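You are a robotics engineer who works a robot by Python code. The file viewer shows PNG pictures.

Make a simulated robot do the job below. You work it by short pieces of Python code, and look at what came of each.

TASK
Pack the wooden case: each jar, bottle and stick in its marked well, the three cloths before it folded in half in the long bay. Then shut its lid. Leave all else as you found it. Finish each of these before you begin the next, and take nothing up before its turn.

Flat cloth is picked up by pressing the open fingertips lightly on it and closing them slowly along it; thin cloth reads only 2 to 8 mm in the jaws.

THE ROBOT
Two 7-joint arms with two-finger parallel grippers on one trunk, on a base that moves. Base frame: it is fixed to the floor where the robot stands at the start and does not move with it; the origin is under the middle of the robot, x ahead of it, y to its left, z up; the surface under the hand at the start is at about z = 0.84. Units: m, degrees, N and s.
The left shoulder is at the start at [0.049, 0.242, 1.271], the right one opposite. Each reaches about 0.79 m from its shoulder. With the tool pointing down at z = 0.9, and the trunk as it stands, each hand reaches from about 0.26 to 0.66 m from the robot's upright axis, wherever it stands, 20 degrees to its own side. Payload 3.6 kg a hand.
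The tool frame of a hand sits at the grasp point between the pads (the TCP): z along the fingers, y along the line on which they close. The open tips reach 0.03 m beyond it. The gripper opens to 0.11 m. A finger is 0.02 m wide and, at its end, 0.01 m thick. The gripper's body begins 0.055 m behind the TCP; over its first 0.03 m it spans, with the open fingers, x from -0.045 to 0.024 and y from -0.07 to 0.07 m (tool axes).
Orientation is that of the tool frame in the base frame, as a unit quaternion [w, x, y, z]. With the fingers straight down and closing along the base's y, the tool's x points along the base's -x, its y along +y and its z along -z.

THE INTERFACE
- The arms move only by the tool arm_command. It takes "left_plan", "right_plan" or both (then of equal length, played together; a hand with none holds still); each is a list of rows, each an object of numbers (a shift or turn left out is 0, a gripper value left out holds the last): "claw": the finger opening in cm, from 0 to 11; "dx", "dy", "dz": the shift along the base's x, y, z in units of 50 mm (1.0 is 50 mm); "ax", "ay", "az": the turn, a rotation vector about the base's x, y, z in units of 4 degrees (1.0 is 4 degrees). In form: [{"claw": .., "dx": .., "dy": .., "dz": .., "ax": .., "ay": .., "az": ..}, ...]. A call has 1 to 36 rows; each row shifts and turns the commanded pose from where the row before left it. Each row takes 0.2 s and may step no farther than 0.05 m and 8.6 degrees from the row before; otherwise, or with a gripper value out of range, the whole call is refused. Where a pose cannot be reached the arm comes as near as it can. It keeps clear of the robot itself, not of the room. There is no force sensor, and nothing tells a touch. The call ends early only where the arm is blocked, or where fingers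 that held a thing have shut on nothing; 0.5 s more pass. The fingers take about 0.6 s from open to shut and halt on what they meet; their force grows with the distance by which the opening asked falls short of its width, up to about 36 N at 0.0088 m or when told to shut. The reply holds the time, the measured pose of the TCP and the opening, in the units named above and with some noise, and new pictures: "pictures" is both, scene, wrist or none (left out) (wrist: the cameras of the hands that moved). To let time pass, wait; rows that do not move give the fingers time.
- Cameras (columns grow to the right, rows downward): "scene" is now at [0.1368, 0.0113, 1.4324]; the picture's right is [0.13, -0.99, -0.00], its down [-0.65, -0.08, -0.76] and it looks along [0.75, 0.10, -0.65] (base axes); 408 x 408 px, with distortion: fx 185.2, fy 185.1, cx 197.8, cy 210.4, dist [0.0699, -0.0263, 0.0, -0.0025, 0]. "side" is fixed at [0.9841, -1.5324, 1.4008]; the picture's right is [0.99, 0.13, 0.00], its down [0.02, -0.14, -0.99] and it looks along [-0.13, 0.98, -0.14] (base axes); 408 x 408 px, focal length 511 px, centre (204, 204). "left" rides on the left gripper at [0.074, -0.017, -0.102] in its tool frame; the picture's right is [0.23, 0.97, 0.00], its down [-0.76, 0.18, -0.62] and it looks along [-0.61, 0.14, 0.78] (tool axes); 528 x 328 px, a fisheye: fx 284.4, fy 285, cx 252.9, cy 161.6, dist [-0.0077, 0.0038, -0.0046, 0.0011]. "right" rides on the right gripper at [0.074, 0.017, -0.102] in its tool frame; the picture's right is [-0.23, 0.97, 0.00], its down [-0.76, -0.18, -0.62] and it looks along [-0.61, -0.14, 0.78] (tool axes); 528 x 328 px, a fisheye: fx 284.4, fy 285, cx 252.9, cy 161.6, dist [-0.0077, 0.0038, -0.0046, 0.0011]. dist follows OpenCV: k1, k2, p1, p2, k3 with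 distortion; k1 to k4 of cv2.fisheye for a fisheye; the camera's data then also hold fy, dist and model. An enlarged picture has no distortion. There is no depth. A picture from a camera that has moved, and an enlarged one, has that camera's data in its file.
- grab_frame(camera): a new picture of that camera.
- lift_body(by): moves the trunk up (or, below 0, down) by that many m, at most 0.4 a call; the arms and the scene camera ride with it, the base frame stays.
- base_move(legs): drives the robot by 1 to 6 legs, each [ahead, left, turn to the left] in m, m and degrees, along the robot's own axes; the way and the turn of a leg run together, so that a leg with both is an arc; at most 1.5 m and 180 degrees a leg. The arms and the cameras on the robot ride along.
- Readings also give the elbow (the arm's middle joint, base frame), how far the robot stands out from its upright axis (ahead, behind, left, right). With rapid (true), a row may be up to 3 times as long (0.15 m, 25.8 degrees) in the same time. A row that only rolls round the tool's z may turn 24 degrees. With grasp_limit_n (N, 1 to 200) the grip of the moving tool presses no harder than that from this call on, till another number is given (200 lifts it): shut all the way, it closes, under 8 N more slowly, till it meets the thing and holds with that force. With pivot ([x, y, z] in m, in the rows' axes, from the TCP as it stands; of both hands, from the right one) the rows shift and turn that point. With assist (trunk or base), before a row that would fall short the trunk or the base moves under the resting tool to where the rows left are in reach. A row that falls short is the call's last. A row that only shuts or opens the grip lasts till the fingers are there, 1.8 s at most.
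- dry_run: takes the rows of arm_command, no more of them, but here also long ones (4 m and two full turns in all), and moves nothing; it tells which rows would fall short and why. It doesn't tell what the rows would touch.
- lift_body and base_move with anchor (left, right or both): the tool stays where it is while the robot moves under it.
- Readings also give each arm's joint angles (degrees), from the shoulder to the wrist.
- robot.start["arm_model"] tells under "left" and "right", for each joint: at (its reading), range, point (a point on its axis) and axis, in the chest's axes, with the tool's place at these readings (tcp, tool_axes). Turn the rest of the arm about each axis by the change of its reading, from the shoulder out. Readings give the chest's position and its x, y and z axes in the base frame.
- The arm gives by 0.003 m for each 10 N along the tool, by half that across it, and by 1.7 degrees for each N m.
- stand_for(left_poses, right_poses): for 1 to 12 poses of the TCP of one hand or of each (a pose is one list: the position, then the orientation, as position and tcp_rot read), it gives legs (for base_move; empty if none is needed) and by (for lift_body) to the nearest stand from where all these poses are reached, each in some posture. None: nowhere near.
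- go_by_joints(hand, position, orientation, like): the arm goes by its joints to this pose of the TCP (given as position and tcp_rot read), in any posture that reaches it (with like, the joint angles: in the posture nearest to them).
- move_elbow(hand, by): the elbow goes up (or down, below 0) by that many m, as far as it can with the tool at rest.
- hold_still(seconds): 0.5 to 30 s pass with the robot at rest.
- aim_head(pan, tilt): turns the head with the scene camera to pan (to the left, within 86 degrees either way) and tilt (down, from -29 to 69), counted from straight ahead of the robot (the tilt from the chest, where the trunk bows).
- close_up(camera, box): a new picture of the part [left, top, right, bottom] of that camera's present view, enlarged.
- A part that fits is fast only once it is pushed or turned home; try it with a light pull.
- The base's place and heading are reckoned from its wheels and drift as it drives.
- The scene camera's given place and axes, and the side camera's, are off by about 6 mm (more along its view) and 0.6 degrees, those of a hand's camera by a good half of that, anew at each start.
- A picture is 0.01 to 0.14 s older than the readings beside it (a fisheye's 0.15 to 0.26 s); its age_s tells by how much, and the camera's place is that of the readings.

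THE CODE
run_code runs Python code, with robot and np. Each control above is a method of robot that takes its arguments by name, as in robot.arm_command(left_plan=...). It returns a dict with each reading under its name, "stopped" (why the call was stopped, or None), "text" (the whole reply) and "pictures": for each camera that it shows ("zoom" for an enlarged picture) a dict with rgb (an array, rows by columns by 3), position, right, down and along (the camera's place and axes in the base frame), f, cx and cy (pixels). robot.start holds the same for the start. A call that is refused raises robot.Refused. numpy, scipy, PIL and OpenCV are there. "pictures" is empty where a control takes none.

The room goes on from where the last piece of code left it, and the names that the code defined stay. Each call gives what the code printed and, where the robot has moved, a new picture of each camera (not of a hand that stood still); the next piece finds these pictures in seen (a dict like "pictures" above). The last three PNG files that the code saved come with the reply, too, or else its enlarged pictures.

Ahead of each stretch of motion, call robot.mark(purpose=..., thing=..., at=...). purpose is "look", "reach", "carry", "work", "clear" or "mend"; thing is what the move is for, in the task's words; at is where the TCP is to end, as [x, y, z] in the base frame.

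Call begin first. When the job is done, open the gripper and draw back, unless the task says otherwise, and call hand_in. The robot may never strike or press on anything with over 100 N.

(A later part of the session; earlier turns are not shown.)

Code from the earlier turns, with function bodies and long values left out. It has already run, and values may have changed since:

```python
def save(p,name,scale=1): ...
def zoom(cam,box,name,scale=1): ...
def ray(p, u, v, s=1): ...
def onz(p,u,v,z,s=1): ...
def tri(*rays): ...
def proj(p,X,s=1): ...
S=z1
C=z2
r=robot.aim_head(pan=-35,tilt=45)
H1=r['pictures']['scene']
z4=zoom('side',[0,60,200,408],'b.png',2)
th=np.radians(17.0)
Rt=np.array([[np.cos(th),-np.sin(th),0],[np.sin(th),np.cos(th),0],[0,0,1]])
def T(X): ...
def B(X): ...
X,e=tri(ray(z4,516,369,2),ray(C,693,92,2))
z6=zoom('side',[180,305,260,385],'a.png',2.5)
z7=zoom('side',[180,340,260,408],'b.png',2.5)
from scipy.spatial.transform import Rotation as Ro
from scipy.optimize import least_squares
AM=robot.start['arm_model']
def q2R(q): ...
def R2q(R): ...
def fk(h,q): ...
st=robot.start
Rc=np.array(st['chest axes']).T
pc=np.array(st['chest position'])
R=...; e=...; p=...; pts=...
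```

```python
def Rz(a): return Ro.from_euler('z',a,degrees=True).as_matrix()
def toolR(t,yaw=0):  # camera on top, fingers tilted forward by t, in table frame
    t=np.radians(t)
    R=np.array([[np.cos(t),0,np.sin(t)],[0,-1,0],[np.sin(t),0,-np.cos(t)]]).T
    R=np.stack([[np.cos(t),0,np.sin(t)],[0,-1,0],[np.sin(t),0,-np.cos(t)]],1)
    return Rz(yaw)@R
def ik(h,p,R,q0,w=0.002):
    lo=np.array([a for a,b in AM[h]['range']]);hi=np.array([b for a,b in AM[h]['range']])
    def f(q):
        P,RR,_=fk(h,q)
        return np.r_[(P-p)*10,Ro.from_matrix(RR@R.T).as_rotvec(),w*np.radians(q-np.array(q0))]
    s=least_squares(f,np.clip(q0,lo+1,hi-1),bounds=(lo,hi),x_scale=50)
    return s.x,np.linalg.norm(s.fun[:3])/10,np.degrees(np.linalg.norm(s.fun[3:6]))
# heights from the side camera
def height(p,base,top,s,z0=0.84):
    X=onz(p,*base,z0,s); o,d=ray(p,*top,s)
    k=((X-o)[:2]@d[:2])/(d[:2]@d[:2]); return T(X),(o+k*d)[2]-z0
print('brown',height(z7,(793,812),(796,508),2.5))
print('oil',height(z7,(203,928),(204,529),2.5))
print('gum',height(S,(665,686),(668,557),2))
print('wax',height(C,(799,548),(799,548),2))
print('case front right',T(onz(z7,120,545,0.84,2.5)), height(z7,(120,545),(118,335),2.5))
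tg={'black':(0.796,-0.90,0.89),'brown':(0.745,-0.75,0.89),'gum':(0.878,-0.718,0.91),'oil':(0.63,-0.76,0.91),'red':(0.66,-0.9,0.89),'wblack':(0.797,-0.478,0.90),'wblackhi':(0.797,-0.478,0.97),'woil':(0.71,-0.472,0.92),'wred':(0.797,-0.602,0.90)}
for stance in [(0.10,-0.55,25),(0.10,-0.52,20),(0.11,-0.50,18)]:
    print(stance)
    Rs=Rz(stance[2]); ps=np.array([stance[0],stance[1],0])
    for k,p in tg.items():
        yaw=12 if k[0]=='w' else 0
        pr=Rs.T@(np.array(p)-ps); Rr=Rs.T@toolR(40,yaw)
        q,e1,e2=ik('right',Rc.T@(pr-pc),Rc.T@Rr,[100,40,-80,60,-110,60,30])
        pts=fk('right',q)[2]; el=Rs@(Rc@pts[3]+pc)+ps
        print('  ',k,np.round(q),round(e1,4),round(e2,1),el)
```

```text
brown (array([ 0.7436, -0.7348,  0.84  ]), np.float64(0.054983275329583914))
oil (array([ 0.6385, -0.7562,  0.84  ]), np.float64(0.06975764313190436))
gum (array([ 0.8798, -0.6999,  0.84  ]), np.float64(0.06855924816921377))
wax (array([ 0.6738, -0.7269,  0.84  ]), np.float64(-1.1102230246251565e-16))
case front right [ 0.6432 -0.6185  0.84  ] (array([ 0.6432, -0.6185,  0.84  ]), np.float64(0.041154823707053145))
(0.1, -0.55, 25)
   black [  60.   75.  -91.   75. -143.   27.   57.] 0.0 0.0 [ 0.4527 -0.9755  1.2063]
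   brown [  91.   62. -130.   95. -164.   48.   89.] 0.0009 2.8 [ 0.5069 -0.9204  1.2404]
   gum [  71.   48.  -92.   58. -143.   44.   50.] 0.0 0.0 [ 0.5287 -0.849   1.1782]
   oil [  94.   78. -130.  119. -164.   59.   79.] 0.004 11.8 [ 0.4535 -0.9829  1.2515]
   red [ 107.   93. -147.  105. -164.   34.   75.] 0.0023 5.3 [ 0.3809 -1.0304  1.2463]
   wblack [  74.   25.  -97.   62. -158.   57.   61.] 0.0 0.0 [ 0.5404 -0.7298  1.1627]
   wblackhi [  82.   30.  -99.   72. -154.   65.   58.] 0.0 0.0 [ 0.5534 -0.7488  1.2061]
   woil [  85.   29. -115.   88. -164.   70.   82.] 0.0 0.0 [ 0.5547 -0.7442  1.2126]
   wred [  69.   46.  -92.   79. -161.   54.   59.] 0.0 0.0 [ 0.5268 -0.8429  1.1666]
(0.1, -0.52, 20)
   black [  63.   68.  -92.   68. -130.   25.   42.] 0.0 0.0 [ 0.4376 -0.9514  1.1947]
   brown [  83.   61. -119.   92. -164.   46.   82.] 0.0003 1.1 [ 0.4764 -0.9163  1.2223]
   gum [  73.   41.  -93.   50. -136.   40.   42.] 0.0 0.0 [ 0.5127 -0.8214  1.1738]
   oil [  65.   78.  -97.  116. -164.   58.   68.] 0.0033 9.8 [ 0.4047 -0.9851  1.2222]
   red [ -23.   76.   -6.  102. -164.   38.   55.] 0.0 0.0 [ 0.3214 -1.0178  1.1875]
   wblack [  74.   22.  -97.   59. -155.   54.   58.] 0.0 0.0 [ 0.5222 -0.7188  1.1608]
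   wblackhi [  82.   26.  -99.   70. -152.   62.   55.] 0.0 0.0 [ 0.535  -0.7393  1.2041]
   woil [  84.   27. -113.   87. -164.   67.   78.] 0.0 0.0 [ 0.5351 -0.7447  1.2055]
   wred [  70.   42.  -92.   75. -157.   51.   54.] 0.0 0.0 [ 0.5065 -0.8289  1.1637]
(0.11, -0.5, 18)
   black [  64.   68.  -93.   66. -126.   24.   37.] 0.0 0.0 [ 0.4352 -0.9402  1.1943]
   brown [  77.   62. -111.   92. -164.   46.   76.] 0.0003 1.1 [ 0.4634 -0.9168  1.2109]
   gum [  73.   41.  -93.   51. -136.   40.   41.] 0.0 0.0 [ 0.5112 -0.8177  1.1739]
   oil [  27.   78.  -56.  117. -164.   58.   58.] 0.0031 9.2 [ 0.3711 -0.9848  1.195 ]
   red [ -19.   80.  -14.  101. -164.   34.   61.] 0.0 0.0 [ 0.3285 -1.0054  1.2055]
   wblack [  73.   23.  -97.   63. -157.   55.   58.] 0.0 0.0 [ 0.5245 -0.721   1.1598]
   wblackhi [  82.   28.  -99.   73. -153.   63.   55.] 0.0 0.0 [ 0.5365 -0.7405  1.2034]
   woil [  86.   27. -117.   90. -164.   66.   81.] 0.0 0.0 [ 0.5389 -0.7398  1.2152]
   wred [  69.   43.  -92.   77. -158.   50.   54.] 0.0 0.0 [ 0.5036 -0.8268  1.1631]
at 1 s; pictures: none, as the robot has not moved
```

```python
def ik2(h,p,R,q0):
    # best margin solution: try several seeds
    lo=np.array([a for a,b in AM[h]['range']]);hi=np.array([b for a,b in AM[h]['range']])
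    q,e1,e2=ik(h,p,R,q0)
    return q,e1,e2,np.min(np.minimum(q-lo,hi-q))
tg={'black':(0.787,-0.90,0.903,30,10),'brown':(0.736,-0.75,0.903,30,15),'gum':(0.866,-0.718,0.915,45,5),'oil':(0.625,-0.765,0.915,25,25),'red':(0.65,-0.9,0.903,30,25),'wax':(0.64,-0.70,0.915,25,25),'wblack':(0.788,-0.478,0.91,30,15),'wblackhi':(0.788,-0.478,0.96,30,15),'woil':(0.70,-0.472,0.92,25,15),'wred':(0.788,-0.602,0.91,30,15),'wgum':(0.70,-0.565,0.92,45,15)}
for stance in [(0.10,-0.55,25),(0.10,-0.50,22),(0.11,-0.48,18),(0.12,-0.45,15)]:
    print(stance)
    Rs=Rz(stance[2]); ps=np.array([stance[0],stance[1],0])
    for k,p in tg.items():
        pr=Rs.T@(np.array(p[:3])-ps); Rr=Rs.T@toolR(*p[3:])
        q,e1,e2,mg=ik2('right',Rc.T@(pr-pc),Rc.T@Rr,[100,45,-80,70,-120,60,30])
        pts=fk('right',q)[2]; el=Rs@(Rc@pts[3]+pc)+ps
        print('  ',k,np.round(q),round(e1,4),round(e2,1),round(mg),el, round(np.linalg.norm(pts[5]-pts[1]),3))
poses=[list(B(p[:3]))+R2q(Rt@toolR(*p[3:])) for p in tg.values()]
poses=[[float(x) for x in p] for p in poses]
try:
    print(robot.stand_for(right_poses=poses)['text'])
except Exception as e: print(e)
```

```text
(0.1, -0.55, 25)
   black [  68.   76.  -97.   72. -106.   33.   11.] 0.0 0.0 50 [ 0.4556 -0.9766  1.2212] 0.519
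   brown [  70.   71.  -97.   95. -143.   47.   45.] 0.0 0.0 21 [ 0.4734 -0.957   1.2137] 0.447
   gum [  66.   52.  -86.   67. -154.   41.   55.] 0.0 0.0 10 [ 0.5144 -0.8769  1.1706] 0.534
   oil [  73.   85. -104.  118. -147.   49.   42.] 0.0 0.0 17 [ 0.4226 -1.006   1.2425] 0.36
   red [  73.   96. -111.  102. -118.   22.   16.] 0.0 0.0 36 [ 0.3724 -1.0352  1.2627] 0.423
   wax [  73.   74. -101.  116. -151.   58.   46.] 0.0 0.0 13 [ 0.4644 -0.9684  1.2223] 0.37
   wblack [  77.   25.  -97.   60. -141.   60.   45.] 0.0 0.0 23 [ 0.5456 -0.7267  1.1789] 0.549
   wblackhi [  83.   28.  -98.   67. -140.   66.   44.] 0.0 0.0 24 [ 0.5539 -0.7402  1.2088] 0.533
   woil [  80.   31. -101.   83. -147.   73.   56.] 0.0 0.0 17 [ 0.5505 -0.7542  1.1937] 0.488
   wred [  75.   46.  -96.   77. -142.   57.   44.] 0.0 0.0 22 [ 0.5354 -0.8385  1.1887] 0.505
   wgum [ 105.   31. -147.  102. -164.   55.  108.] 0.0019 6.0 0 [ 0.5587 -0.7656  1.2956] 0.424
(0.1, -0.5, 22)
   black [ 63.  72. -88.  63. -94.  35.  -8.] 0.0 0.0 59 [ 0.4409 -0.9344  1.2078] 0.543
   brown [  71.   71.  -98.   91. -135.   42.   37.] 0.0 0.0 29 [ 0.4495 -0.9286  1.2164] 0.461
   gum [  66.   52.  -86.   62. -147.   36.   48.] 0.0 0.0 17 [ 0.4973 -0.8474  1.171 ] 0.544
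   oil [  74.   87. -105.  114. -139.   44.   32.] 0.0 0.0 25 [ 0.39   -0.9776  1.2471] 0.377
   red [  75.   94. -112.   94.  -93.   21.  -11.] 0.0 0.0 35 [ 0.3541 -0.9957  1.2591] 0.451
   wax [  73.   77. -102.  113. -145.   52.   38.] 0.0 0.0 19 [ 0.4317 -0.9469  1.2288] 0.38
   wblack [  77.   29.  -97.   64. -141.   59.   43.] 0.0 0.0 23 [ 0.5358 -0.7193  1.1799] 0.54
   wblackhi [  83.   32.  -98.   71. -139.   64.   42.] 0.0 0.0 25 [ 0.5423 -0.7326  1.2094] 0.524
   woil [  80.   35. -101.   87. -147.   72.   53.] 0.0 0.0 17 [ 0.5369 -0.7498  1.1945] 0.476
   wred [  75.   48.  -96.   77. -139.   53.   39.] 0.0 0.0 25 [ 0.5161 -0.8214  1.1903] 0.506
   wgum [ 104.   39. -143.  103. -164.   51.   99.] 0.0023 7.3 0 [ 0.5407 -0.7779  1.2868] 0.421
(0.11, -0.48, 18)
   black [ 63.  68. -85.  59. -95.  38. -14.] 0.0 0.0 57 [ 0.4346 -0.9216  1.197 ] 0.551
   brown [  72.   68.  -98.   90. -133.   42.   32.] 0.0 0.0 31 [ 0.4403 -0.9208  1.2119] 0.467
   gum [  67.   49.  -86.   60. -144.   34.   43.] 0.0 0.0 20 [ 0.491  -0.8372  1.1681] 0.549
   oil [  74.   84. -104.  112. -136.   44.   27.] 0.0 0.0 28 [ 0.3781 -0.9702  1.2427] 0.384
   red [  73.   91. -108.   92.  -89.   23.  -19.] 0.0 0.0 39 [ 0.3465 -0.9856  1.2532] 0.461
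   wax [  74.   74. -102.  112. -143.   52.   35.] 0.0 0.0 21 [ 0.4197 -0.9411  1.2254] 0.385
   wblack [  77.   26.  -97.   64. -140.   58.   41.] 0.0 0.0 24 [ 0.5304 -0.7157  1.1788] 0.54
   wblackhi [  83.   29.  -98.   71. -139.   64.   40.] 0.0 0.0 25 [ 0.5367 -0.7291  1.2085] 0.524
   woil [  80.   32. -101.   87. -147.   71.   52.] 0.0 0.0 17 [ 0.5305 -0.748   1.1934] 0.475
   wred [  75.   45.  -96.   76. -138.   53.   36.] 0.0 0.0 26 [ 0.5087 -0.8155  1.1883] 0.509
   wgum [ 100.   40. -137.  102. -164.   51.   92.] 0.0023 7.3 0 [ 0.5289 -0.7936  1.2718] 0.422
(0.12, -0.45, 15)
   black [ 61.  65. -80.  53. -93.  42. -23.] 0.0 0.0 51 [ 0.4306 -0.8966  1.187 ] 0.563
   brown [  72.   68.  -98.   88. -129.   40.   26.] 0.0 0.0 35 [ 0.4296 -0.905   1.2114] 0.473
   gum [  68.   48.  -87.   59. -139.   32.   39.] 0.0 0.0 25 [ 0.4847 -0.8218  1.168 ] 0.552
   oil [  74.   84. -104.  110. -131.   42.   20.] 0.0 0.0 33 [ 0.363  -0.9531  1.2428] 0.392
   red [  70.   89. -105.   87.  -79.   26.  -31.] 0.0 0.0 42 [ 0.3396 -0.9635  1.2491] 0.475
   wax [  74.   75. -102.  111. -140.   50.   30.] 0.0 0.0 24 [ 0.4038 -0.9278  1.2269] 0.389
   wblack [  77.   27.  -98.   67. -141.   58.   40.] 0.0 0.0 23 [ 0.5268 -0.7128  1.179 ] 0.533
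   wblackhi [  83.   30.  -98.   73. -139.   63.   39.] 0.0 0.0 25 [ 0.5323 -0.7259  1.2087] 0.517
   woil [  80.   34. -101.   90. -148.   71.   51.] 0.0 0.0 16 [ 0.5244 -0.7457  1.1933] 0.466
   wred [  75.   45.  -96.   76. -136.   52.   34.] 0.0 0.0 28 [ 0.5003 -0.8066  1.1886] 0.508
   wgum [  91.   48. -123.  103. -164.   52.   78.] 0.0024 7.5 0 [ 0.5042 -0.8194  1.2393] 0.418
legs: [[0.3, -0.375, 0.0], [0.0, 0.0, 30.0]]
by: -0.1
at 1 s; pictures: scene, side
```

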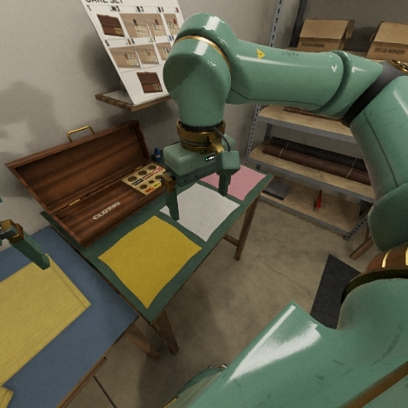

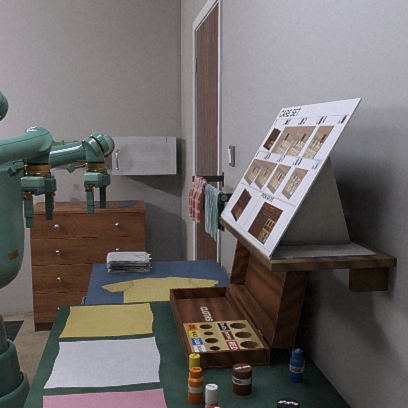

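```python
def leg_to(cur,goal):
    h0=np.radians(cur[2]); t=np.radians(goal[2]-cur[2])
    d=np.array(goal[:2])-np.array(cur[:2])
    d=np.array([[np.cos(h0),np.sin(h0)],[-np.sin(h0),np.cos(h0)]])@d
    if abs(t)>1e-4:
        M=np.array([[np.sin(t)/t,-(1-np.cos(t))/t],[(1-np.cos(t))/t,np.sin(t)/t]]); d=np.linalg.solve(M,d)
    return [float(d[0]),float(d[1]),float(np.degrees(t))]
def leg_path(cur,leg,n=11):
    out=[];h0=np.radians(cur[2])
    for s in np.linspace(0.001,1,n):
        t=np.radians(leg[2])*s+1e-9
        M=np.array([[np.sin(t)/t,-(1-np.cos(t))/t],[(1-np.cos(t))/t,np.sin(t)/t]])
        d=np.array([[np.cos(h0),-np.sin(h0)],[np.sin(h0),np.cos(h0)]])@M@np.array(leg[:2])*s
        out.append([cur[0]+d[0],cur[1]+d[1],0])
    return np.array(out)
cur=r['robot x, y, heading']; g=B([0.10,-0.49,0]); goal=[g[0],g[1],35.0]
leg=leg_to(cur,goal); print(leg)
P=T(leg_path(cur,leg)); dmin=np.linalg.norm(P[:,:2]-[0.335,-0.155],axis=1); print(dmin)
if dmin.min()>0.33:
    robot.mark(purpose='reach',thing='black jar',at=[float(x) for x in B([0.787,-0.90,0.903])])
    r=robot.base_move(legs=[leg]); print(r['text'])
    H2=r['pictures']['scene']; save(H2,'a.png',2.5)
```

```text
[0.09932035250868439, -0.4966434378488658, 34.9]
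[0.3704 0.3558 0.345  0.3384 0.3362 0.3385 0.3452 0.3561 0.3707 0.3885
 0.4092]
time: 5.0
left_position: [0.4953, -0.1127, 1.1586]
left_tcp_rot: [0.001, -0.301, 0.953, -0.004]
left_width: 0.1099
left_joint angles: [108.3, 34.5, -91.0, 114.0, -113.0, 111.0, -135.9]
left_elbow: [0.2701, 0.0719, 1.3351]
right_position: [0.6469, -0.4089, 1.174]
right_tcp_rot: [0.0, -0.296, 0.955, 0.004]
right_width: 0.1099
right_joint angles: [106.7, 55.2, -84.0, 127.7, -116.2, 121.0, -147.3]
right_elbow: [0.7101, -0.6881, 1.316]
trunk travel left (down, up): [-0.386, 0.377]
robot x, y, heading: [0.2335, -0.4322, 34.7]
stands out: [0.46, 0.3, 0.45, 0.55]
chest position: [0.2595, -0.4153, 1.2722]
chest axes: [[0.8201, 0.5662, -0.0823], [-0.5681, 0.8229, 0.0005], [0.068, 0.0463, 0.9966]]
head pan, tilt: [-35.0, 44.9]
at 5 s; pictures: scene, right, left, side, a.png
```

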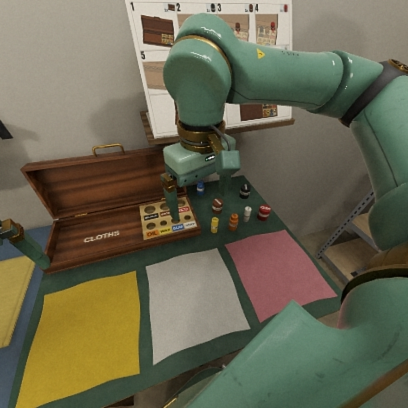

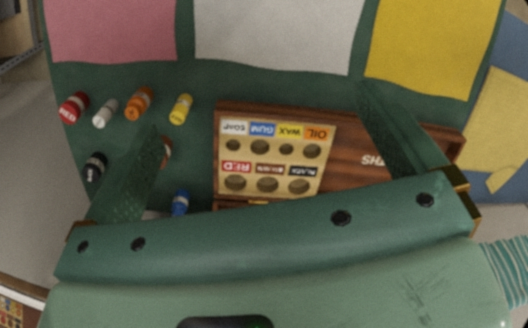

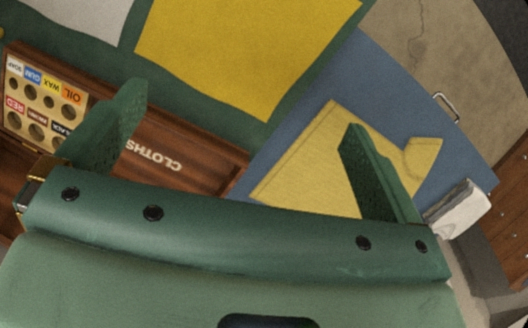

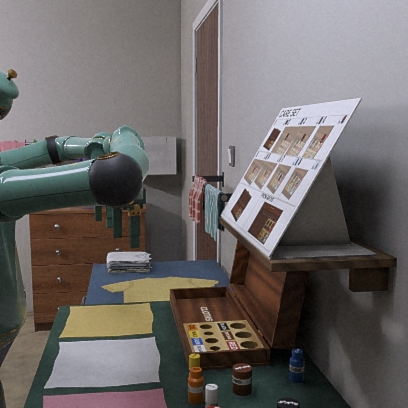

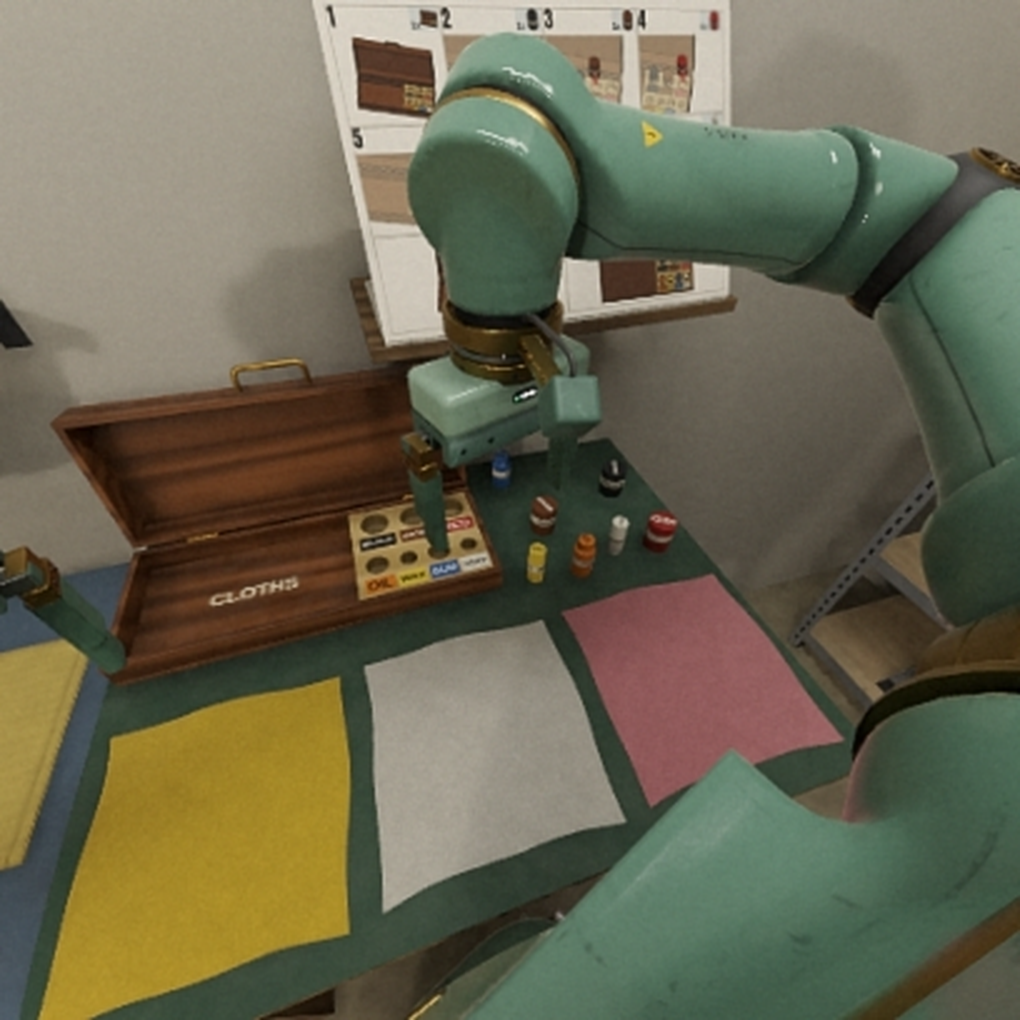

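```python
ST=r
def upd(r):
    global ST
    ST=r
def pose(h,r=None):
    r=r or ST
    return np.array(r[h+'_position'],float), q2R(r[h+'_tcp_rot'])
PICS={}
def Z(cam,box,key,name=None,scale=2):
    p=robot.close_up(camera=cam,box=[int(round(b)) for b in box])['pictures']['zoom']
    p['cam']=cam; p['st']=ST; PICS[key]=p
    if name: save(p,name,scale)
    return p
a=Z('scene',[135,180,205,250],'h_wells1','a.png',2.5)
b=Z('scene',[190,165,280,255],'h_items1','b.png',2.5)
c=Z('right',[215,100,345,210],'r_wells1','c.png',2)
d=Z('left',[0,40,110,160],'l_wells1')
e=Z('right',[50,70,210,230],'r_items1')
for p in (c,d,e,r['pictures']['right']): print({k:(v if k!='rgb' else v.shape) for k,v in p.items() if k!='st'})
```

```text
Traceback (most recent call last):
  File "code10", line 20, in <module>
    for p in (c,d,e,r['pictures']['right']): print({k:(v if k!='rgb' else v.shape) for k,v in p.items() if k!='st'})
                    ~~~~~~~~~~~~~^^^^^^^^^
KeyError: 'right'
at 5 s; pictures: a.png, b.png, c.png
```

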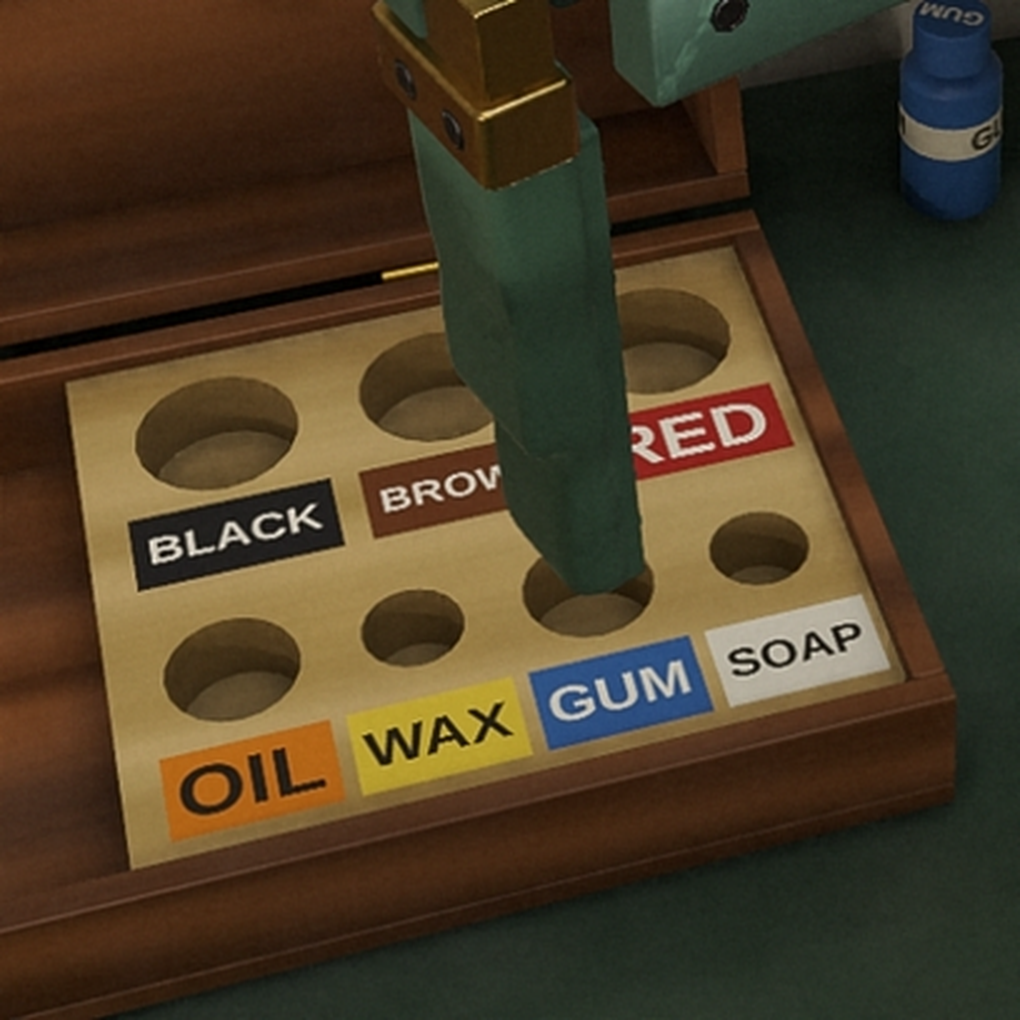

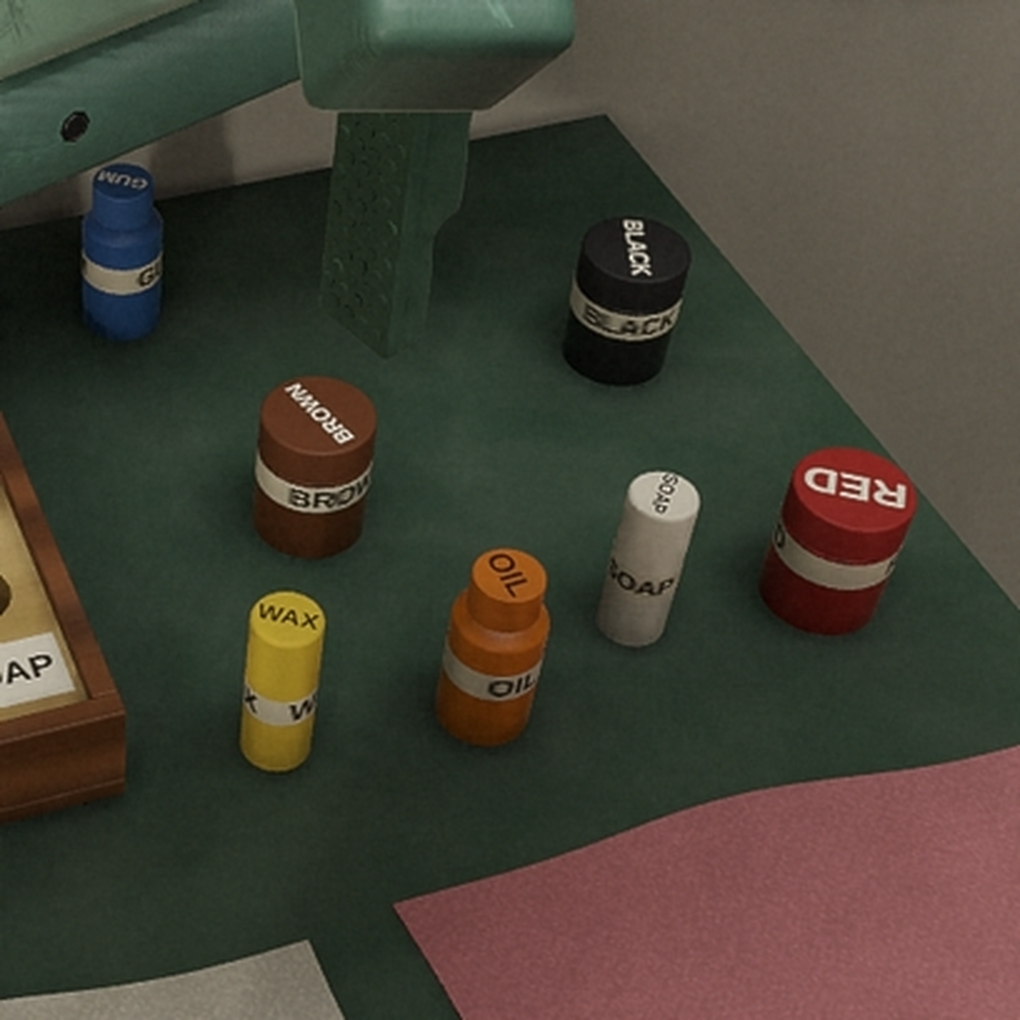

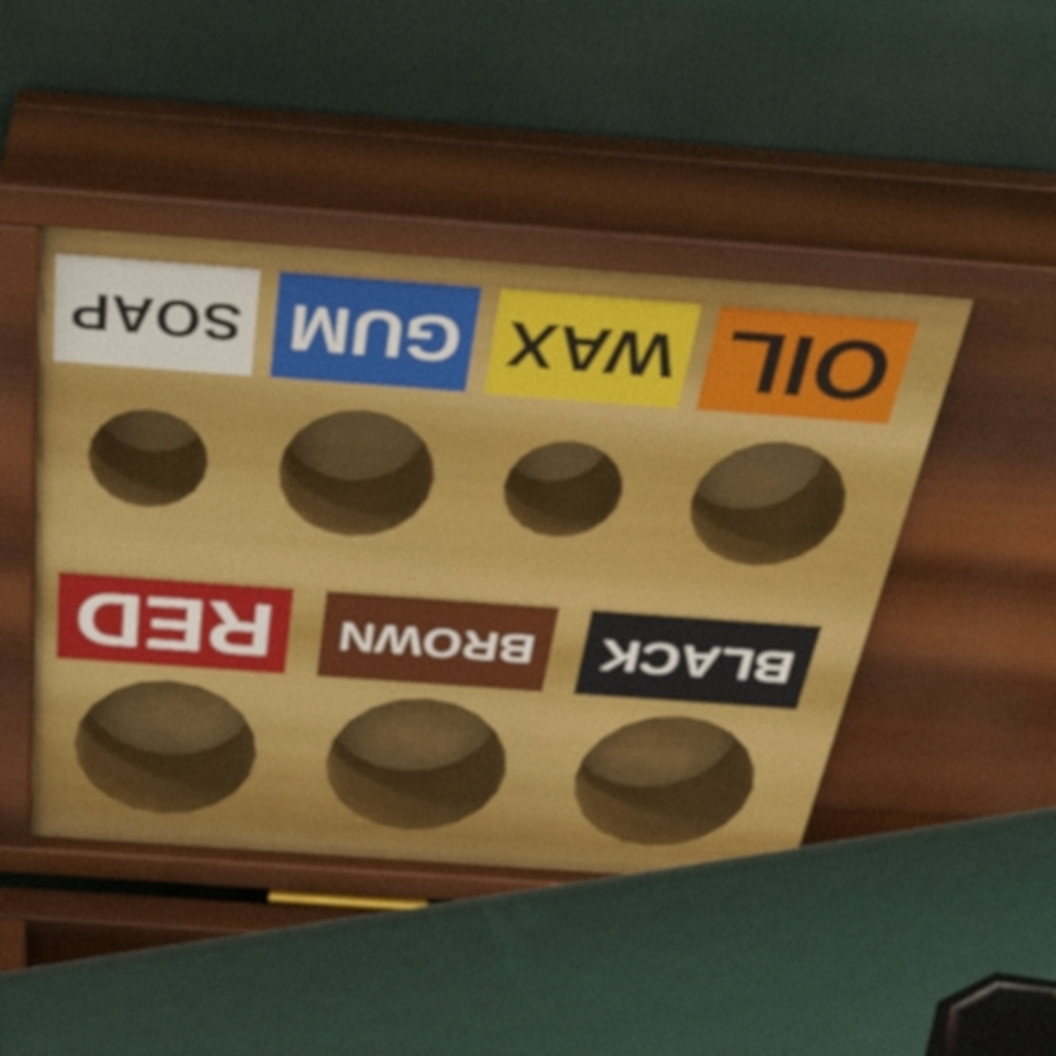

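```python
from scipy.ndimage import map_coordinates, gaussian_filter
for p in (c,d,e): print({k:(v if k!='rgb' else v.shape) for k,v in p.items() if k!='st'})
wr={'black':(664,780),'brown':(416,764),'red':(165,746),'oil':(768,503),'wax':(563,488),'gum':(356,472),'soap':(148,457)}
wh={'black':(217,433),'oil':(232,669),'wax':(412,627),'soap':(759,548)}
for k in wh: 
    X,er=tri(ray(c,*wr[k],2),ray(a,*wh[k],2.5)); print(k,T(X),er)
ih={'black':(634,249),'brown':(318,414),'red':(853,489),'oil':(509,575),'wax':(288,617),'gum':(123,181),'soap':(664,496)}
ib={'black':(616,350),'brown':(309,518),'red':(820,595),'oil':(483,712),'wax':(276,744),'gum':(121,312),'soap':(631,620)}
for k in ih: print(k,*height(b,ib[k],ih[k],2.5),T(onz(b,*ih[k],0.895 if k in('black','brown','red') else 0.91,2.5)))
save(d,'a.png',2); save(e,'b.png',2)
```

```text
{'position': array([ 0.5776, -0.437 ,  1.275 ]), 'right': array([-0.3631,  0.9317,  0.0073]), 'down': array([0.7316, 0.2802, 0.6216]), 'along': array([ 0.5771,  0.231 , -0.7833]), 'f': 1104.7, 'cx': 150.1, 'cy': 291.6, 'age_s': 0.25, 'rgb': (528, 528, 3), 'cam': 'right'}
{'position': array([ 0.4438, -0.1693,  1.2614]), 'right': array([-0.7461,  0.6658, -0.0087]), 'down': array([0.518 , 0.5885, 0.6208]), 'along': array([ 0.4185,  0.4587, -0.7839]), 'f': 633.5, 'cx': 876.7, 'cy': 475.9, 'age_s': 0.217, 'rgb': (528, 528, 3), 'cam': 'left'}
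{'position': array([ 0.5776, -0.437 ,  1.275 ]), 'right': array([-0.3631,  0.9317,  0.0073]), 'down': array([0.7316, 0.2802, 0.6216]), 'along': array([ 0.5771,  0.231 , -0.7833]), 'f': 694.6, 'cx': 633.4, 'cy': 302.1, 'age_s': 0.25, 'rgb': (528, 528, 3), 'cam': 'right'}
black [ 0.7763 -0.4711  0.9055] [0.0061 0.0061]
oil [ 0.6936 -0.4639  0.9051] [0.0042 0.0042]
wax [ 0.6854 -0.5093  0.9149] [0.0041 0.0041]
soap [ 0.6614 -0.593   0.9437] [0.0027 0.0027]
black [ 0.8146 -0.9123  0.84  ] 0.05367084391705901 [ 0.8143 -0.9096  0.895 ]
brown [ 0.7592 -0.7497  0.84  ] 0.05506906571253456 [ 0.7595 -0.7492  0.895 ]
red [ 0.6627 -0.9195  0.84  ] 0.05542095347791964 [ 0.6642 -0.9187  0.895 ]
oil [ 0.6484 -0.7731  0.84  ] 0.07155780363921427 [ 0.65   -0.7734  0.91  ]
wax [ 0.6569 -0.6967  0.84  ] 0.06695113393718222 [ 0.6544 -0.6954  0.91  ]
gum [ 0.902  -0.7183  0.84  ] 0.06966298337738164 [ 0.9015 -0.7183  0.91  ]
soap [ 0.6726 -0.845   0.84  ] 0.06509389612711802 [ 0.6685 -0.8416  0.91  ]
at 5 s; pictures: a.png, b.png
```

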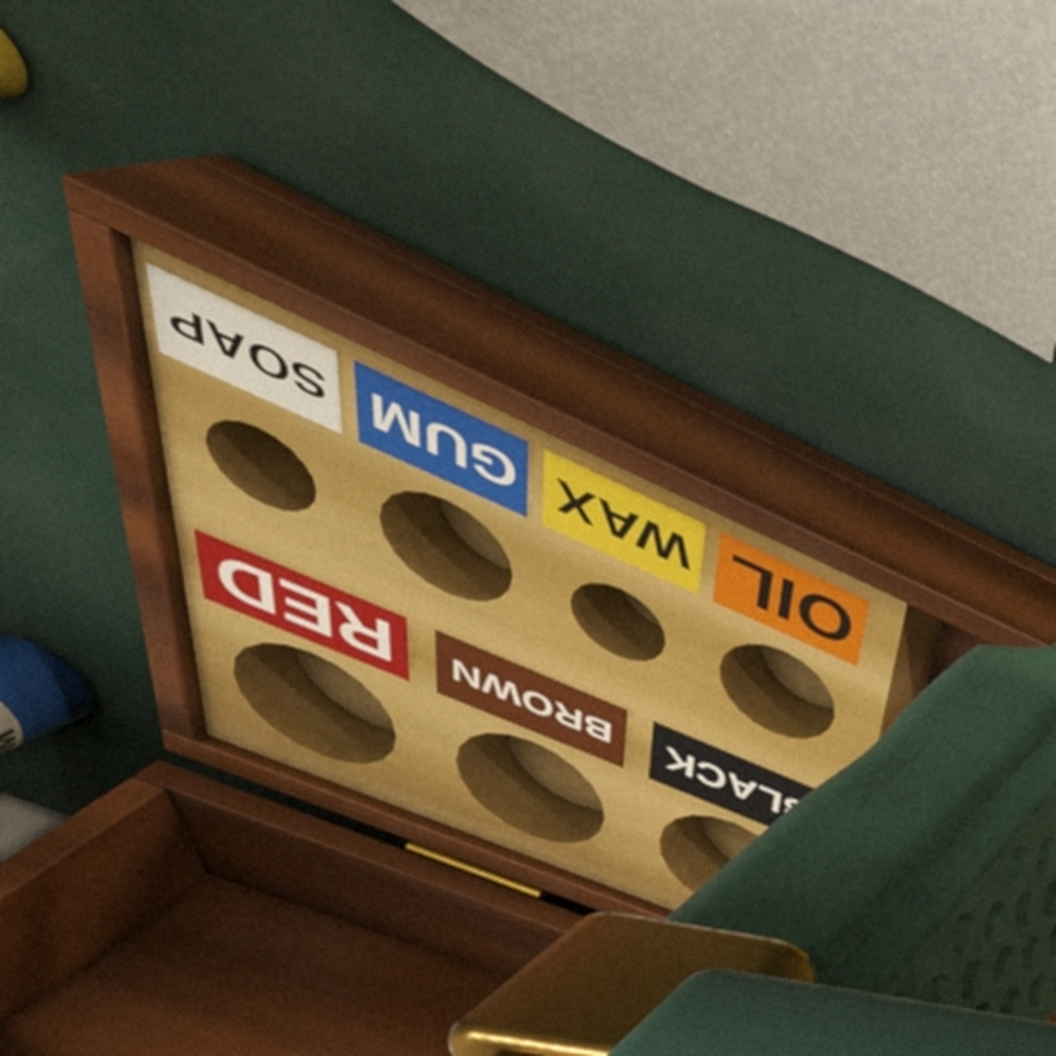

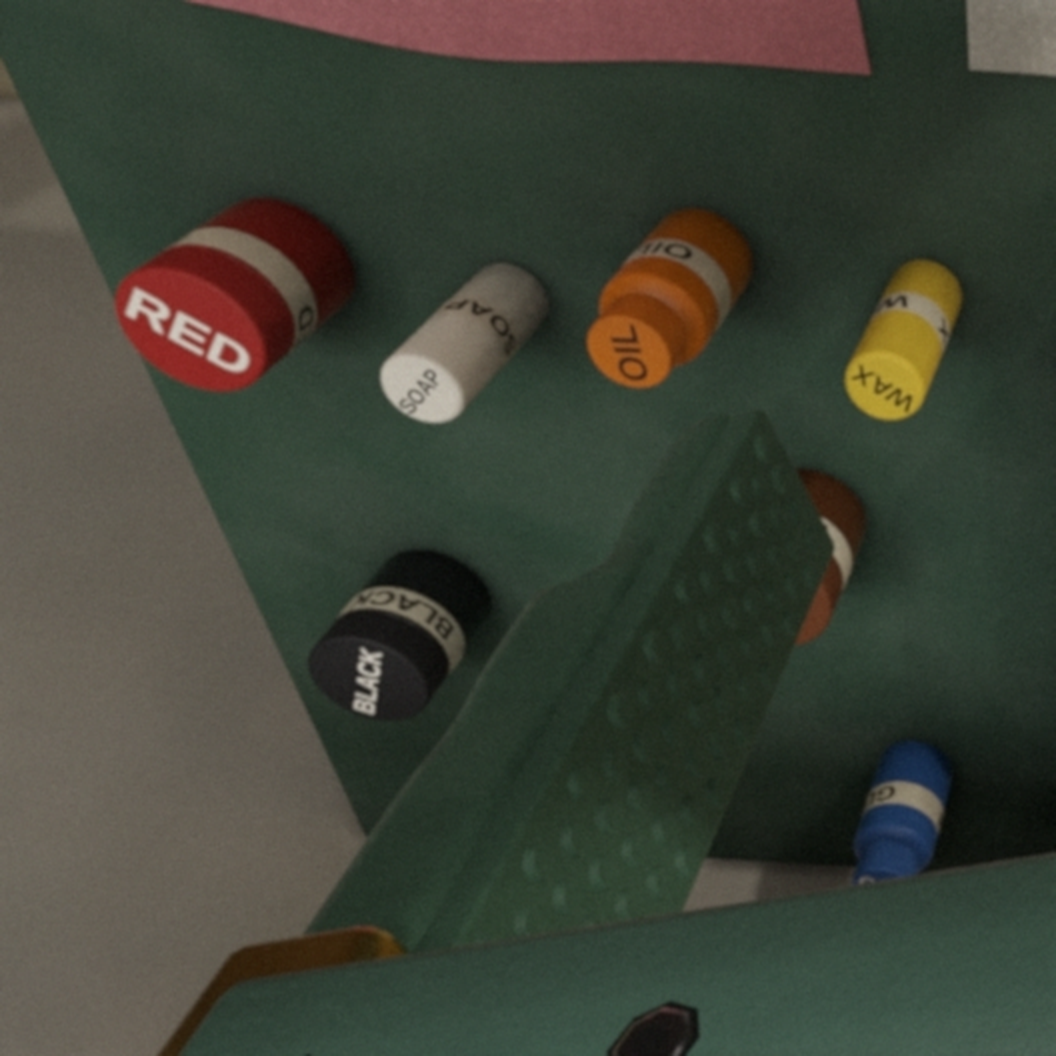

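```python
def circ(Xc,rad,n=48,a0=0,a1=360):
    an=np.radians(np.linspace(a0,a1,n,endpoint=False))
    return np.array(Xc)+rad*np.stack([np.cos(an),np.sin(an),0*an],1)
def edges(p,Xc,rad,rng=8,n=64,sign=1,minc=6,chan=None):
    img=np.asarray(p['rgb'],float)
    g=gaussian_filter(img.mean(2) if chan is None else img@np.array(chan),0.8)
    P=proj(p,circ(Xc,rad,n)); P2=proj(p,circ(Xc,rad*1.02,n))
    tg=np.roll(P,-1,0)-np.roll(P,1,0); N=np.stack([tg[:,1],-tg[:,0]],1); N/=np.linalg.norm(N,axis=1)[:,None]
    N*=np.sign(((P2-P)*N).sum(1))[:,None]
    s=np.arange(-rng,rng+.01,0.25); out=[]
    for q,nn in zip(P,N):
        xy=q+s[:,None]*nn
        if xy.min()<1 or xy[:,0].max()>g.shape[1]-2 or xy[:,1].max()>g.shape[0]-2: continue
        v=map_coordinates(g,[xy[:,1],xy[:,0]],order=3,prefilter=False)
        dv=np.gradient(v)*4; dv=dv*sign if sign else np.abs(dv)
        i=np.argmax(dv)
        if i<2 or i>len(s)-3 or dv[i]<minc*0.3: continue
        w=dv[max(i-4,0):i+5]-0.5*dv[i]; w=np.clip(w,0,None); ss=s[max(i-4,0):i+5]
        out.append(q+nn*(w@ss/w.sum()))
    return np.array(out)
def bp(p,uv,z):
    uv=np.atleast_2d(uv)
    d=np.array(p['right'])[None]*((uv[:,0]-p['cx'])/p['f'])[:,None]+np.array(p['down'])[None]*((uv[:,1]-p['cy'])/p['f'])[:,None]+np.array(p['along'])[None]
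    o=np.array(p['position']); return o+d*((z-o[2])/d[:,2])[:,None]
def fitc(p,Xc,rad,rng=8,fixr=False,**kw):
    Xc=np.array(Xc,float)
    for it,rg in enumerate((rng,max(rng/2,3),3)):
        E=edges(p,Xc,rad,rg,**kw)
        if len(E)<8: return None
        W=bp(p,E,Xc[2])
        f=lambda x:(np.linalg.norm(W[:,:2]-x[:2],axis=1)-(rad if fixr else x[2]))*1000
        s=least_squares(f,[Xc[0],Xc[1],rad],loss='cauchy',f_scale=0.25,x_scale=0.001)
        Xc[:2]=s.x[:2]; rad=rad if fixr else s.x[2]
        res=f(s.x); ok=np.abs(res)<0.5
    return dict(c=Xc.copy(),r=rad,E=E[ok],n=int(ok.sum()),rms=float(np.sqrt((res[ok]**2).mean())))
WR={'black':.0218,'brown':.0218,'red':.0218,'oil':.017,'wax':.013,'gum':.017,'soap':.013}
OBS=[]
def addwells(key,cent,s,z=0.876):
    p=PICS[key]
    for k,q in cent.items():
        f=fitc(p,onz(p,*q,z,s),WR[k],rng=7)
        if f is None: print(key,k,'none'); continue
        print(key,k,T(f['c']),round(f['r'],4),f['n'],round(f['rms'],2))
        if f['n']>=20: OBS.append((key,k,f['E']))
addwells('r_wells1',wr,2)
addwells('h_wells1',dict(wh,red=(655,342),brown=(438,386),gum=(589,594)),2.5)
addwells('l_wells1',{'soap':(261,465),'gum':(446,546),'wax':(617,621),'oil':(777,691),'red':(315,703),'brown':(530,787)},2)
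z6['cam']='side'; PICS['s_wells']=z6
addwells('s_wells',{'black':(739,266),'brown':(807,381),'red':(881,506),'oil':(330,277),'wax':(366,362),'gum':(405,454),'soap':(447,552)},2.5)
```

```text
r_wells1 black [ 0.7967 -0.4655  0.876 ] 0.0221 64 0.14
r_wells1 brown [ 0.7952 -0.5276  0.876 ] 0.022 64 0.13
r_wells1 red [ 0.7937 -0.5895  0.876 ] 0.022 64 0.14
r_wells1 oil [ 0.7102 -0.4574  0.876 ] 0.0171 64 0.08
r_wells1 wax [ 0.7092 -0.5039  0.876 ] 0.0131 64 0.07
r_wells1 gum [ 0.7082 -0.5503  0.876 ] 0.017 64 0.08
r_wells1 soap [ 0.7073 -0.5965  0.876 ] 0.013 64 0.06
h_wells1 black [ 0.8166 -0.4673  0.876 ] 0.0233 64 0.1
h_wells1 oil [ 0.7252 -0.46    0.876 ] 0.018 64 0.08
h_wells1 wax [ 0.7254 -0.5084  0.876 ] 0.0138 64 0.06
h_wells1 soap [ 0.7257 -0.6052  0.876 ] 0.0138 64 0.05
h_wells1 red [ 0.8172 -0.5968  0.876 ] 0.0234 40 0.11
h_wells1 brown [ 0.8169 -0.5322  0.876 ] 0.0233 40 0.1
h_wells1 gum [ 0.7254 -0.5567  0.876 ] 0.0179 46 0.08
l_wells1 soap [ 0.7137 -0.6149  0.876 ] 0.0133 64 0.05
l_wells1 gum [ 0.7139 -0.5677  0.876 ] 0.0174 64 0.07
l_wells1 wax [ 0.7142 -0.5206  0.876 ] 0.0133 64 0.06
l_wells1 oil [ 0.7144 -0.4736  0.876 ] 0.0174 64 0.08
l_wells1 red [ 0.8022 -0.6078  0.876 ] 0.0225 64 0.11
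l_wells1 brown [ 0.8025 -0.5447  0.876 ] 0.0225 64 0.11
s_wells black [ 0.7998 -0.4498  0.876 ] 0.0223 64 0.13
s_wells brown [ 0.7994 -0.513   0.876 ] 0.0224 64 0.11
s_wells red [ 0.7989 -0.5761  0.876 ] 0.0223 63 0.13
s_wells oil [ 0.7122 -0.4419  0.876 ] 0.0173 64 0.12
s_wells wax [ 0.7119 -0.4892  0.876 ] 0.0132 64 0.09
s_wells gum [ 0.7116 -0.5365  0.876 ] 0.0173 64 0.09
s_wells soap [ 0.7113 -0.5836  0.876 ] 0.0132 63 0.11
at 5 s; pictures: none, as the robot has not moved
```

```python
CAMS=['right','left','scene','side']
CAL={k:np.zeros(6) for k in CAMS}
def cal(p,x=None):
    x=CAL[p['cam']] if x is None else x
    A=np.stack([p['right'],p['down'],p['along']],1).astype(float)
    U,_,Vt=np.linalg.svd(A);A=U@Vt
    A2=A@Ro.from_rotvec(x[3:6]).as_matrix()
    q=dict(p); q['position']=np.array(p['position'])+A@x[:3]; q['right'],q['down'],q['along']=A2.T
    return q
WN=['black','brown','red','oil','wax','gum','soap']
def wells(g):
    # g: u,v,z,yaw,row gap,pitch back,pitch front,front offset,r1,r2,r3
    L={'black':(g[4]/2,g[5]),'brown':(g[4]/2,0),'red':(g[4]/2,-g[5])}
    for i,k in enumerate(['oil','wax','gum','soap']): L[k]=(-g[4]/2,g[7]+(1.5-i)*g[6])
    rr={'black':g[8],'brown':g[8],'red':g[8],'oil':g[9],'gum':g[9],'wax':g[10],'soap':g[10]}
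    Rr=Rz(np.degrees(g[3]))
    return {k:(B(g[:3]+Rr@np.array([L[k][0],L[k][1],0])),rr[k]) for k in WN}
G=np.array([0.752,-0.53,0.876,0,0.086,0.062,0.0465,0,0.022,0.017,0.013])
PRI={'right':[.003]*3+[.006]*3,'left':[.005]*3+[.008]*3,'scene':[.006,.006,.018]+[.01]*3,'side':[.012,.012,.02]+[.012]*3}
PN={}
def BA(verbose=True,extra=None):
    global G
    keys=sorted({o[0] for o in OBS})
    def unpack(x):
        g=x[:11]; C_={k:x[11+6*i:17+6*i] for i,k in enumerate(CAMS)}
        N={k:x[35+6*i:41+6*i] for i,k in enumerate(keys)}
        return g,C_,N
    def f(x):
        g,C_,N=unpack(x); W=wells(g); res=[]
        P={k:cal(PICS[k],C_[PICS[k]['cam']]+N[k]) for k in keys}
        for key,k,E in OBS:
            X=bp(P[key],E[::2],W[k][0][2]); res.append((np.linalg.norm(X[:,:2]-W[k][0][:2],axis=1)-W[k][1])/0.0003)
        for k in CAMS: res.append(C_[k]/np.array(PRI[k]))
        for k in keys: res.append(N[k]/np.array([.0008]*3+[.002]*3))
        if extra: res.append(extra(g,C_))
        return np.concatenate(res)
    x0=np.r_[G,np.concatenate([CAL[k] for k in CAMS]),np.concatenate([PN.get(k,np.zeros(6)) for k in keys])]
    s=least_squares(f,x0,x_scale=0.001,loss='soft_l1',f_scale=3)
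    g,C_,N=unpack(s.x); G=g.copy(); CAL.update({k:v.copy() for k,v in C_.items()}); PN.update(N)
    if verbose:
        cov=np.linalg.inv(s.jac.T@s.jac); sd=np.sqrt(np.diag(cov))
        print('G',G,'sd',sd[:5]); 
        for k in CAMS: print(k,CAL[k][:3]*1000,np.degrees(CAL[k][3:]))
        for k in keys: print(' ',k,np.round(N[k][:3]*1000,1),np.round(np.degrees(N[k][3:]),2))
        print('rms',np.sqrt((s.fun**2).mean()))
BA()
hb=cal(b); re=cal(e)
ir={'red':(190,328),'soap':(421,387),'oil':(629,351),'wax':(886,386),'black':(370,677)}
for k in ih:
    print(k,T(onz(hb,*ih[k],G[2]+(0.019 if k in('black','brown','red') else 0.033),2.5)), T(onz(re,*ir[k],G[2]+(0.019 if k in('black','brown','red') else 0.033),2)) if k in ir else '')
H2['cam']='scene'; z4['cam']='side'
X,er=tri(ray(cal(H2),371,350,2.5),ray(cal(z4),516,369,2));print('shelf FL top',T(X),er)
X,er=tri(ray(cal(H2),737,298,2.5),ray(cal(z4),638,475,2));print('shelf FR top',T(X),er)
X,er=tri(ray(cal(H2),735,309,2.5),ray(cal(z4),638,494,2));print('shelf FR bot',T(X),er)
```

```text
G [ 0.7448 -0.5325  0.8862 -0.0063  0.0847  0.0606  0.0453 -0.0006  0.0215
  0.0167  0.0128] sd [0.005  0.0029 0.0056 0.0042 0.0011]
right [-1.0418  0.5968 -1.4689] [-0.0447 -0.3228 -0.6565]
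left [-1.123   1.0637  1.8078] [0.1642 0.3535 0.1188]
scene [-1.9113  3.5836 24.4904] [-0.6326  0.1707  0.2634]
side [-8.2991  1.6786 23.6209] [-0.134   0.1013 -0.1083]
  h_wells1 [-0.   0.1  0. ] [-0.02  0.01  0.01]
  l_wells1 [-0.  0.  0.] [0.01 0.02 0.01]
  r_wells1 [-0.1  0.  -0.1] [-0.   -0.03 -0.06]
  s_wells [-0.  0.  0.] [-0.  0. -0.]
rms 0.3417397056584428
black [ 0.7806 -0.8837  0.9052] [ 0.7783 -0.8828  0.9052]
brown [ 0.7316 -0.7348  0.9052] 
red [ 0.6421 -0.8925  0.9052] [ 0.641  -0.8918  0.9052]
oil [ 0.6303 -0.7574  0.9192] [ 0.6299 -0.757   0.9192]
wax [ 0.635  -0.6847  0.9192] [ 0.6353 -0.6843  0.9192]
gum [ 0.8627 -0.7063  0.9192] 
soap [ 0.6468 -0.8209  0.9192] [ 0.647  -0.8203  0.9192]
shelf FL top [ 0.7285 -0.5165  1.1864] [0.0006 0.0006]
shelf FR top [ 0.7262 -0.9603  1.1874] [0.0004 0.0004]
shelf FR bot [ 0.7257 -0.9628  1.1746] [0.0003 0.0003]
at 5 s; pictures: none, as the robot has not moved
```

```python
from scipy.interpolate import PchipInterpolator, CubicSpline
from scipy.spatial.transform import Slerp
def tpose(h):
    p,R=pose(h); return T(p),Rt.T@R
def curve(pts,Rs=None,ts=None):
    pts=np.array(pts,float)
    if ts is None:
        d=np.linalg.norm(np.diff(pts,axis=0),axis=1)+1e-4; ts=np.r_[0,np.cumsum(d)]/d.sum()
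    f=PchipInterpolator(ts,pts,axis=0)
    if Rs is None: return f
    sl=Slerp(ts,Ro.from_matrix(np.array(Rs)))
    return lambda s:(f(s),sl(float(np.clip(s,ts[0],ts[-1]))).as_matrix())
def sample(fn,vmax=0.04,wmax=8.0,n=None,ease=True,N=400):
    ss=np.linspace(0,1,N); PR=[fn(s) for s in ss]
    c=[0]
    for (p0,R0),(p1,R1) in zip(PR[:-1],PR[1:]):
        c.append(c[-1]+max(np.linalg.norm(p1-p0)/vmax,np.degrees(Ro.from_matrix(R1@R0.T).magnitude())/wmax,1e-9))
    c=np.array(c); L=c[-1]
    if n is None: n=max(1,int(np.ceil(L+(1.6 if ease and L>0.6 else 0))))
    w=np.ones(n)
    if ease and n>=3:
        w[0]=0.5; w[-1]=0.35
        if n>=5: w[-2]=0.75; w[1]=0.85
    t=np.r_[0,np.cumsum(w)]/w.sum()*L
    return [fn(float(np.interp(x,c,ss))) for x in t]
def torows(PR,claw=None):
    rows=[]
    for i,((p0,R0),(p1,R1)) in enumerate(zip(PR[:-1],PR[1:])):
        d=B(p1-p0)/0.05; w=np.degrees(B(Ro.from_matrix(R1@R0.T).as_rotvec()))/4
        row=dict(dx=float(d[0]),dy=float(d[1]),dz=float(d[2]),ax=float(w[0]),ay=float(w[1]),az=float(w[2]))
        if claw is not None:
            cl=claw(i/(len(PR)-2+1e-9)) if callable(claw) else claw
            if cl is not None: row['claw']=float(cl)
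        rows.append(row)
    return rows
def report(r,hs=('right',)):
    upd(r); print('stopped:',r['stopped'],'t',r['time'])
    for h in hs:
        p,R=tpose(h); z=R[:,2]
        print(h,p,'tilt',round(np.degrees(np.arccos(-z[2])),2),'ydir',np.round(R[:,1],3),'w',r[h+'_width'],r[h+'_joint angles'],'elbow',T(r[h+'_elbow']))
    print('chest',T(r['chest position']))
p0,R0=tpose('right')
yaw0=np.degrees(np.arctan2(R0[1,0],R0[0,0]))%360; print(p0,yaw0)
goalp=np.array([0.742,-0.889,0.967]); fpos=curve([p0,[0.56,-0.76,1.05],[0.64,-0.865,0.985],goalp],ts=[0,0.5,0.82,1])
E0=Ro.from_matrix(R0@toolR(0,yaw0).T).as_rotvec()
def fn(s):
    k=min(s/0.92,1); yw=yaw0+(10-yaw0)*k; tl=30*np.clip((s-0.2)/0.72,0,1)
    Rtilt=Ro.from_rotvec(Rz(10)@np.array([0,-1.,0])*np.radians(tl)).as_matrix()
    return fpos(s),Ro.from_rotvec(E0*(1-k)).as_matrix()@Rtilt@toolR(0,yw)
PR=sample(fn,wmax=8.3); print(len(PR),np.abs(PR[-1][1]-toolR(30,10)).max())
rows=torows(PR,claw=lambda s:7.0 if s>0.3 else None)
print(max(np.linalg.norm([q['ax'],q['ay'],q['az']])*4 for q in rows))
print(robot.dry_run(right_plan=rows)['text'])
```

```text
[ 0.4991 -0.5802  1.174 ] 197.44088010194722
27 1.6653345369377348e-16
8.23779857558481
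every row is in reach
at 5 s; pictures: scene, side
```

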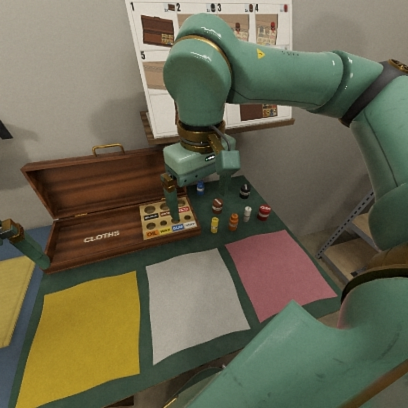

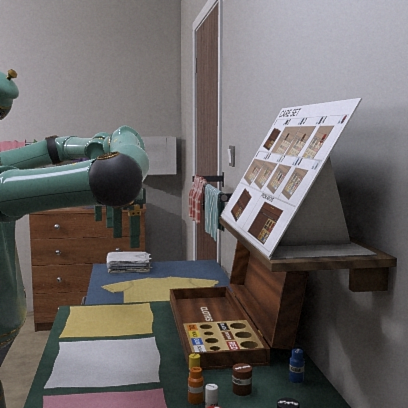

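```python
def boxd(X,lo,hi): return np.linalg.norm(np.maximum(0,np.maximum(np.array(lo)-X,X-np.array(hi))))
def clear(PR,h='right'):
    sy=1 if h=='right' else -1
    m=[9,9,9]
    for p,R in PR:
        cam=p+R@np.array([0.083,0.019*sy,-0.114]); wr=p+R@np.array([0,0,-0.19])
        m[0]=min(m[0],boxd(cam,[0.725,-0.965,1.168],[0.98,-0.515,1.5])-0.032)
        m[1]=min(m[1],boxd(wr,[0.725,-0.965,1.168],[0.98,-0.515,1.5])-0.055)
        # lid rim plane
        for X,rad in ((cam,0.03),(p+R@np.array([0.024,0.07,-0.07]),0),(p+R@np.array([0.024,-0.07,-0.07]),0),(p+R@np.array([0.01,0,0.03]),0)):
            if -0.66<X[1]<-0.12 and X[2]<1.12: m[2]=min(m[2],0.835+(X[2]-0.885)*0.19-X[0]-rad)
    return np.round(m,3)
print(clear(PR))
if clear(PR).min()>0.015:
    robot.mark(purpose='reach',thing='black jar',at=[float(x) for x in B([0.772,-0.885,0.91])])
    r=robot.arm_command(right_plan=rows,pictures='both'); report(r)
```

```text
[0.024 0.03  0.364]
stopped: None t 11.0
right [ 0.7416 -0.8887  0.9671] tilt 29.92 ydir [ 0.173 -0.985 -0.002] w 0.0699 [81.1, 79.5, -100.0, 80.1, -106.1, 43.1, 1.1] elbow [ 0.387  -0.9601  1.2459]
chest [ 0.1264 -0.4726  1.2722]
at 11 s; pictures: scene, right, side
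```

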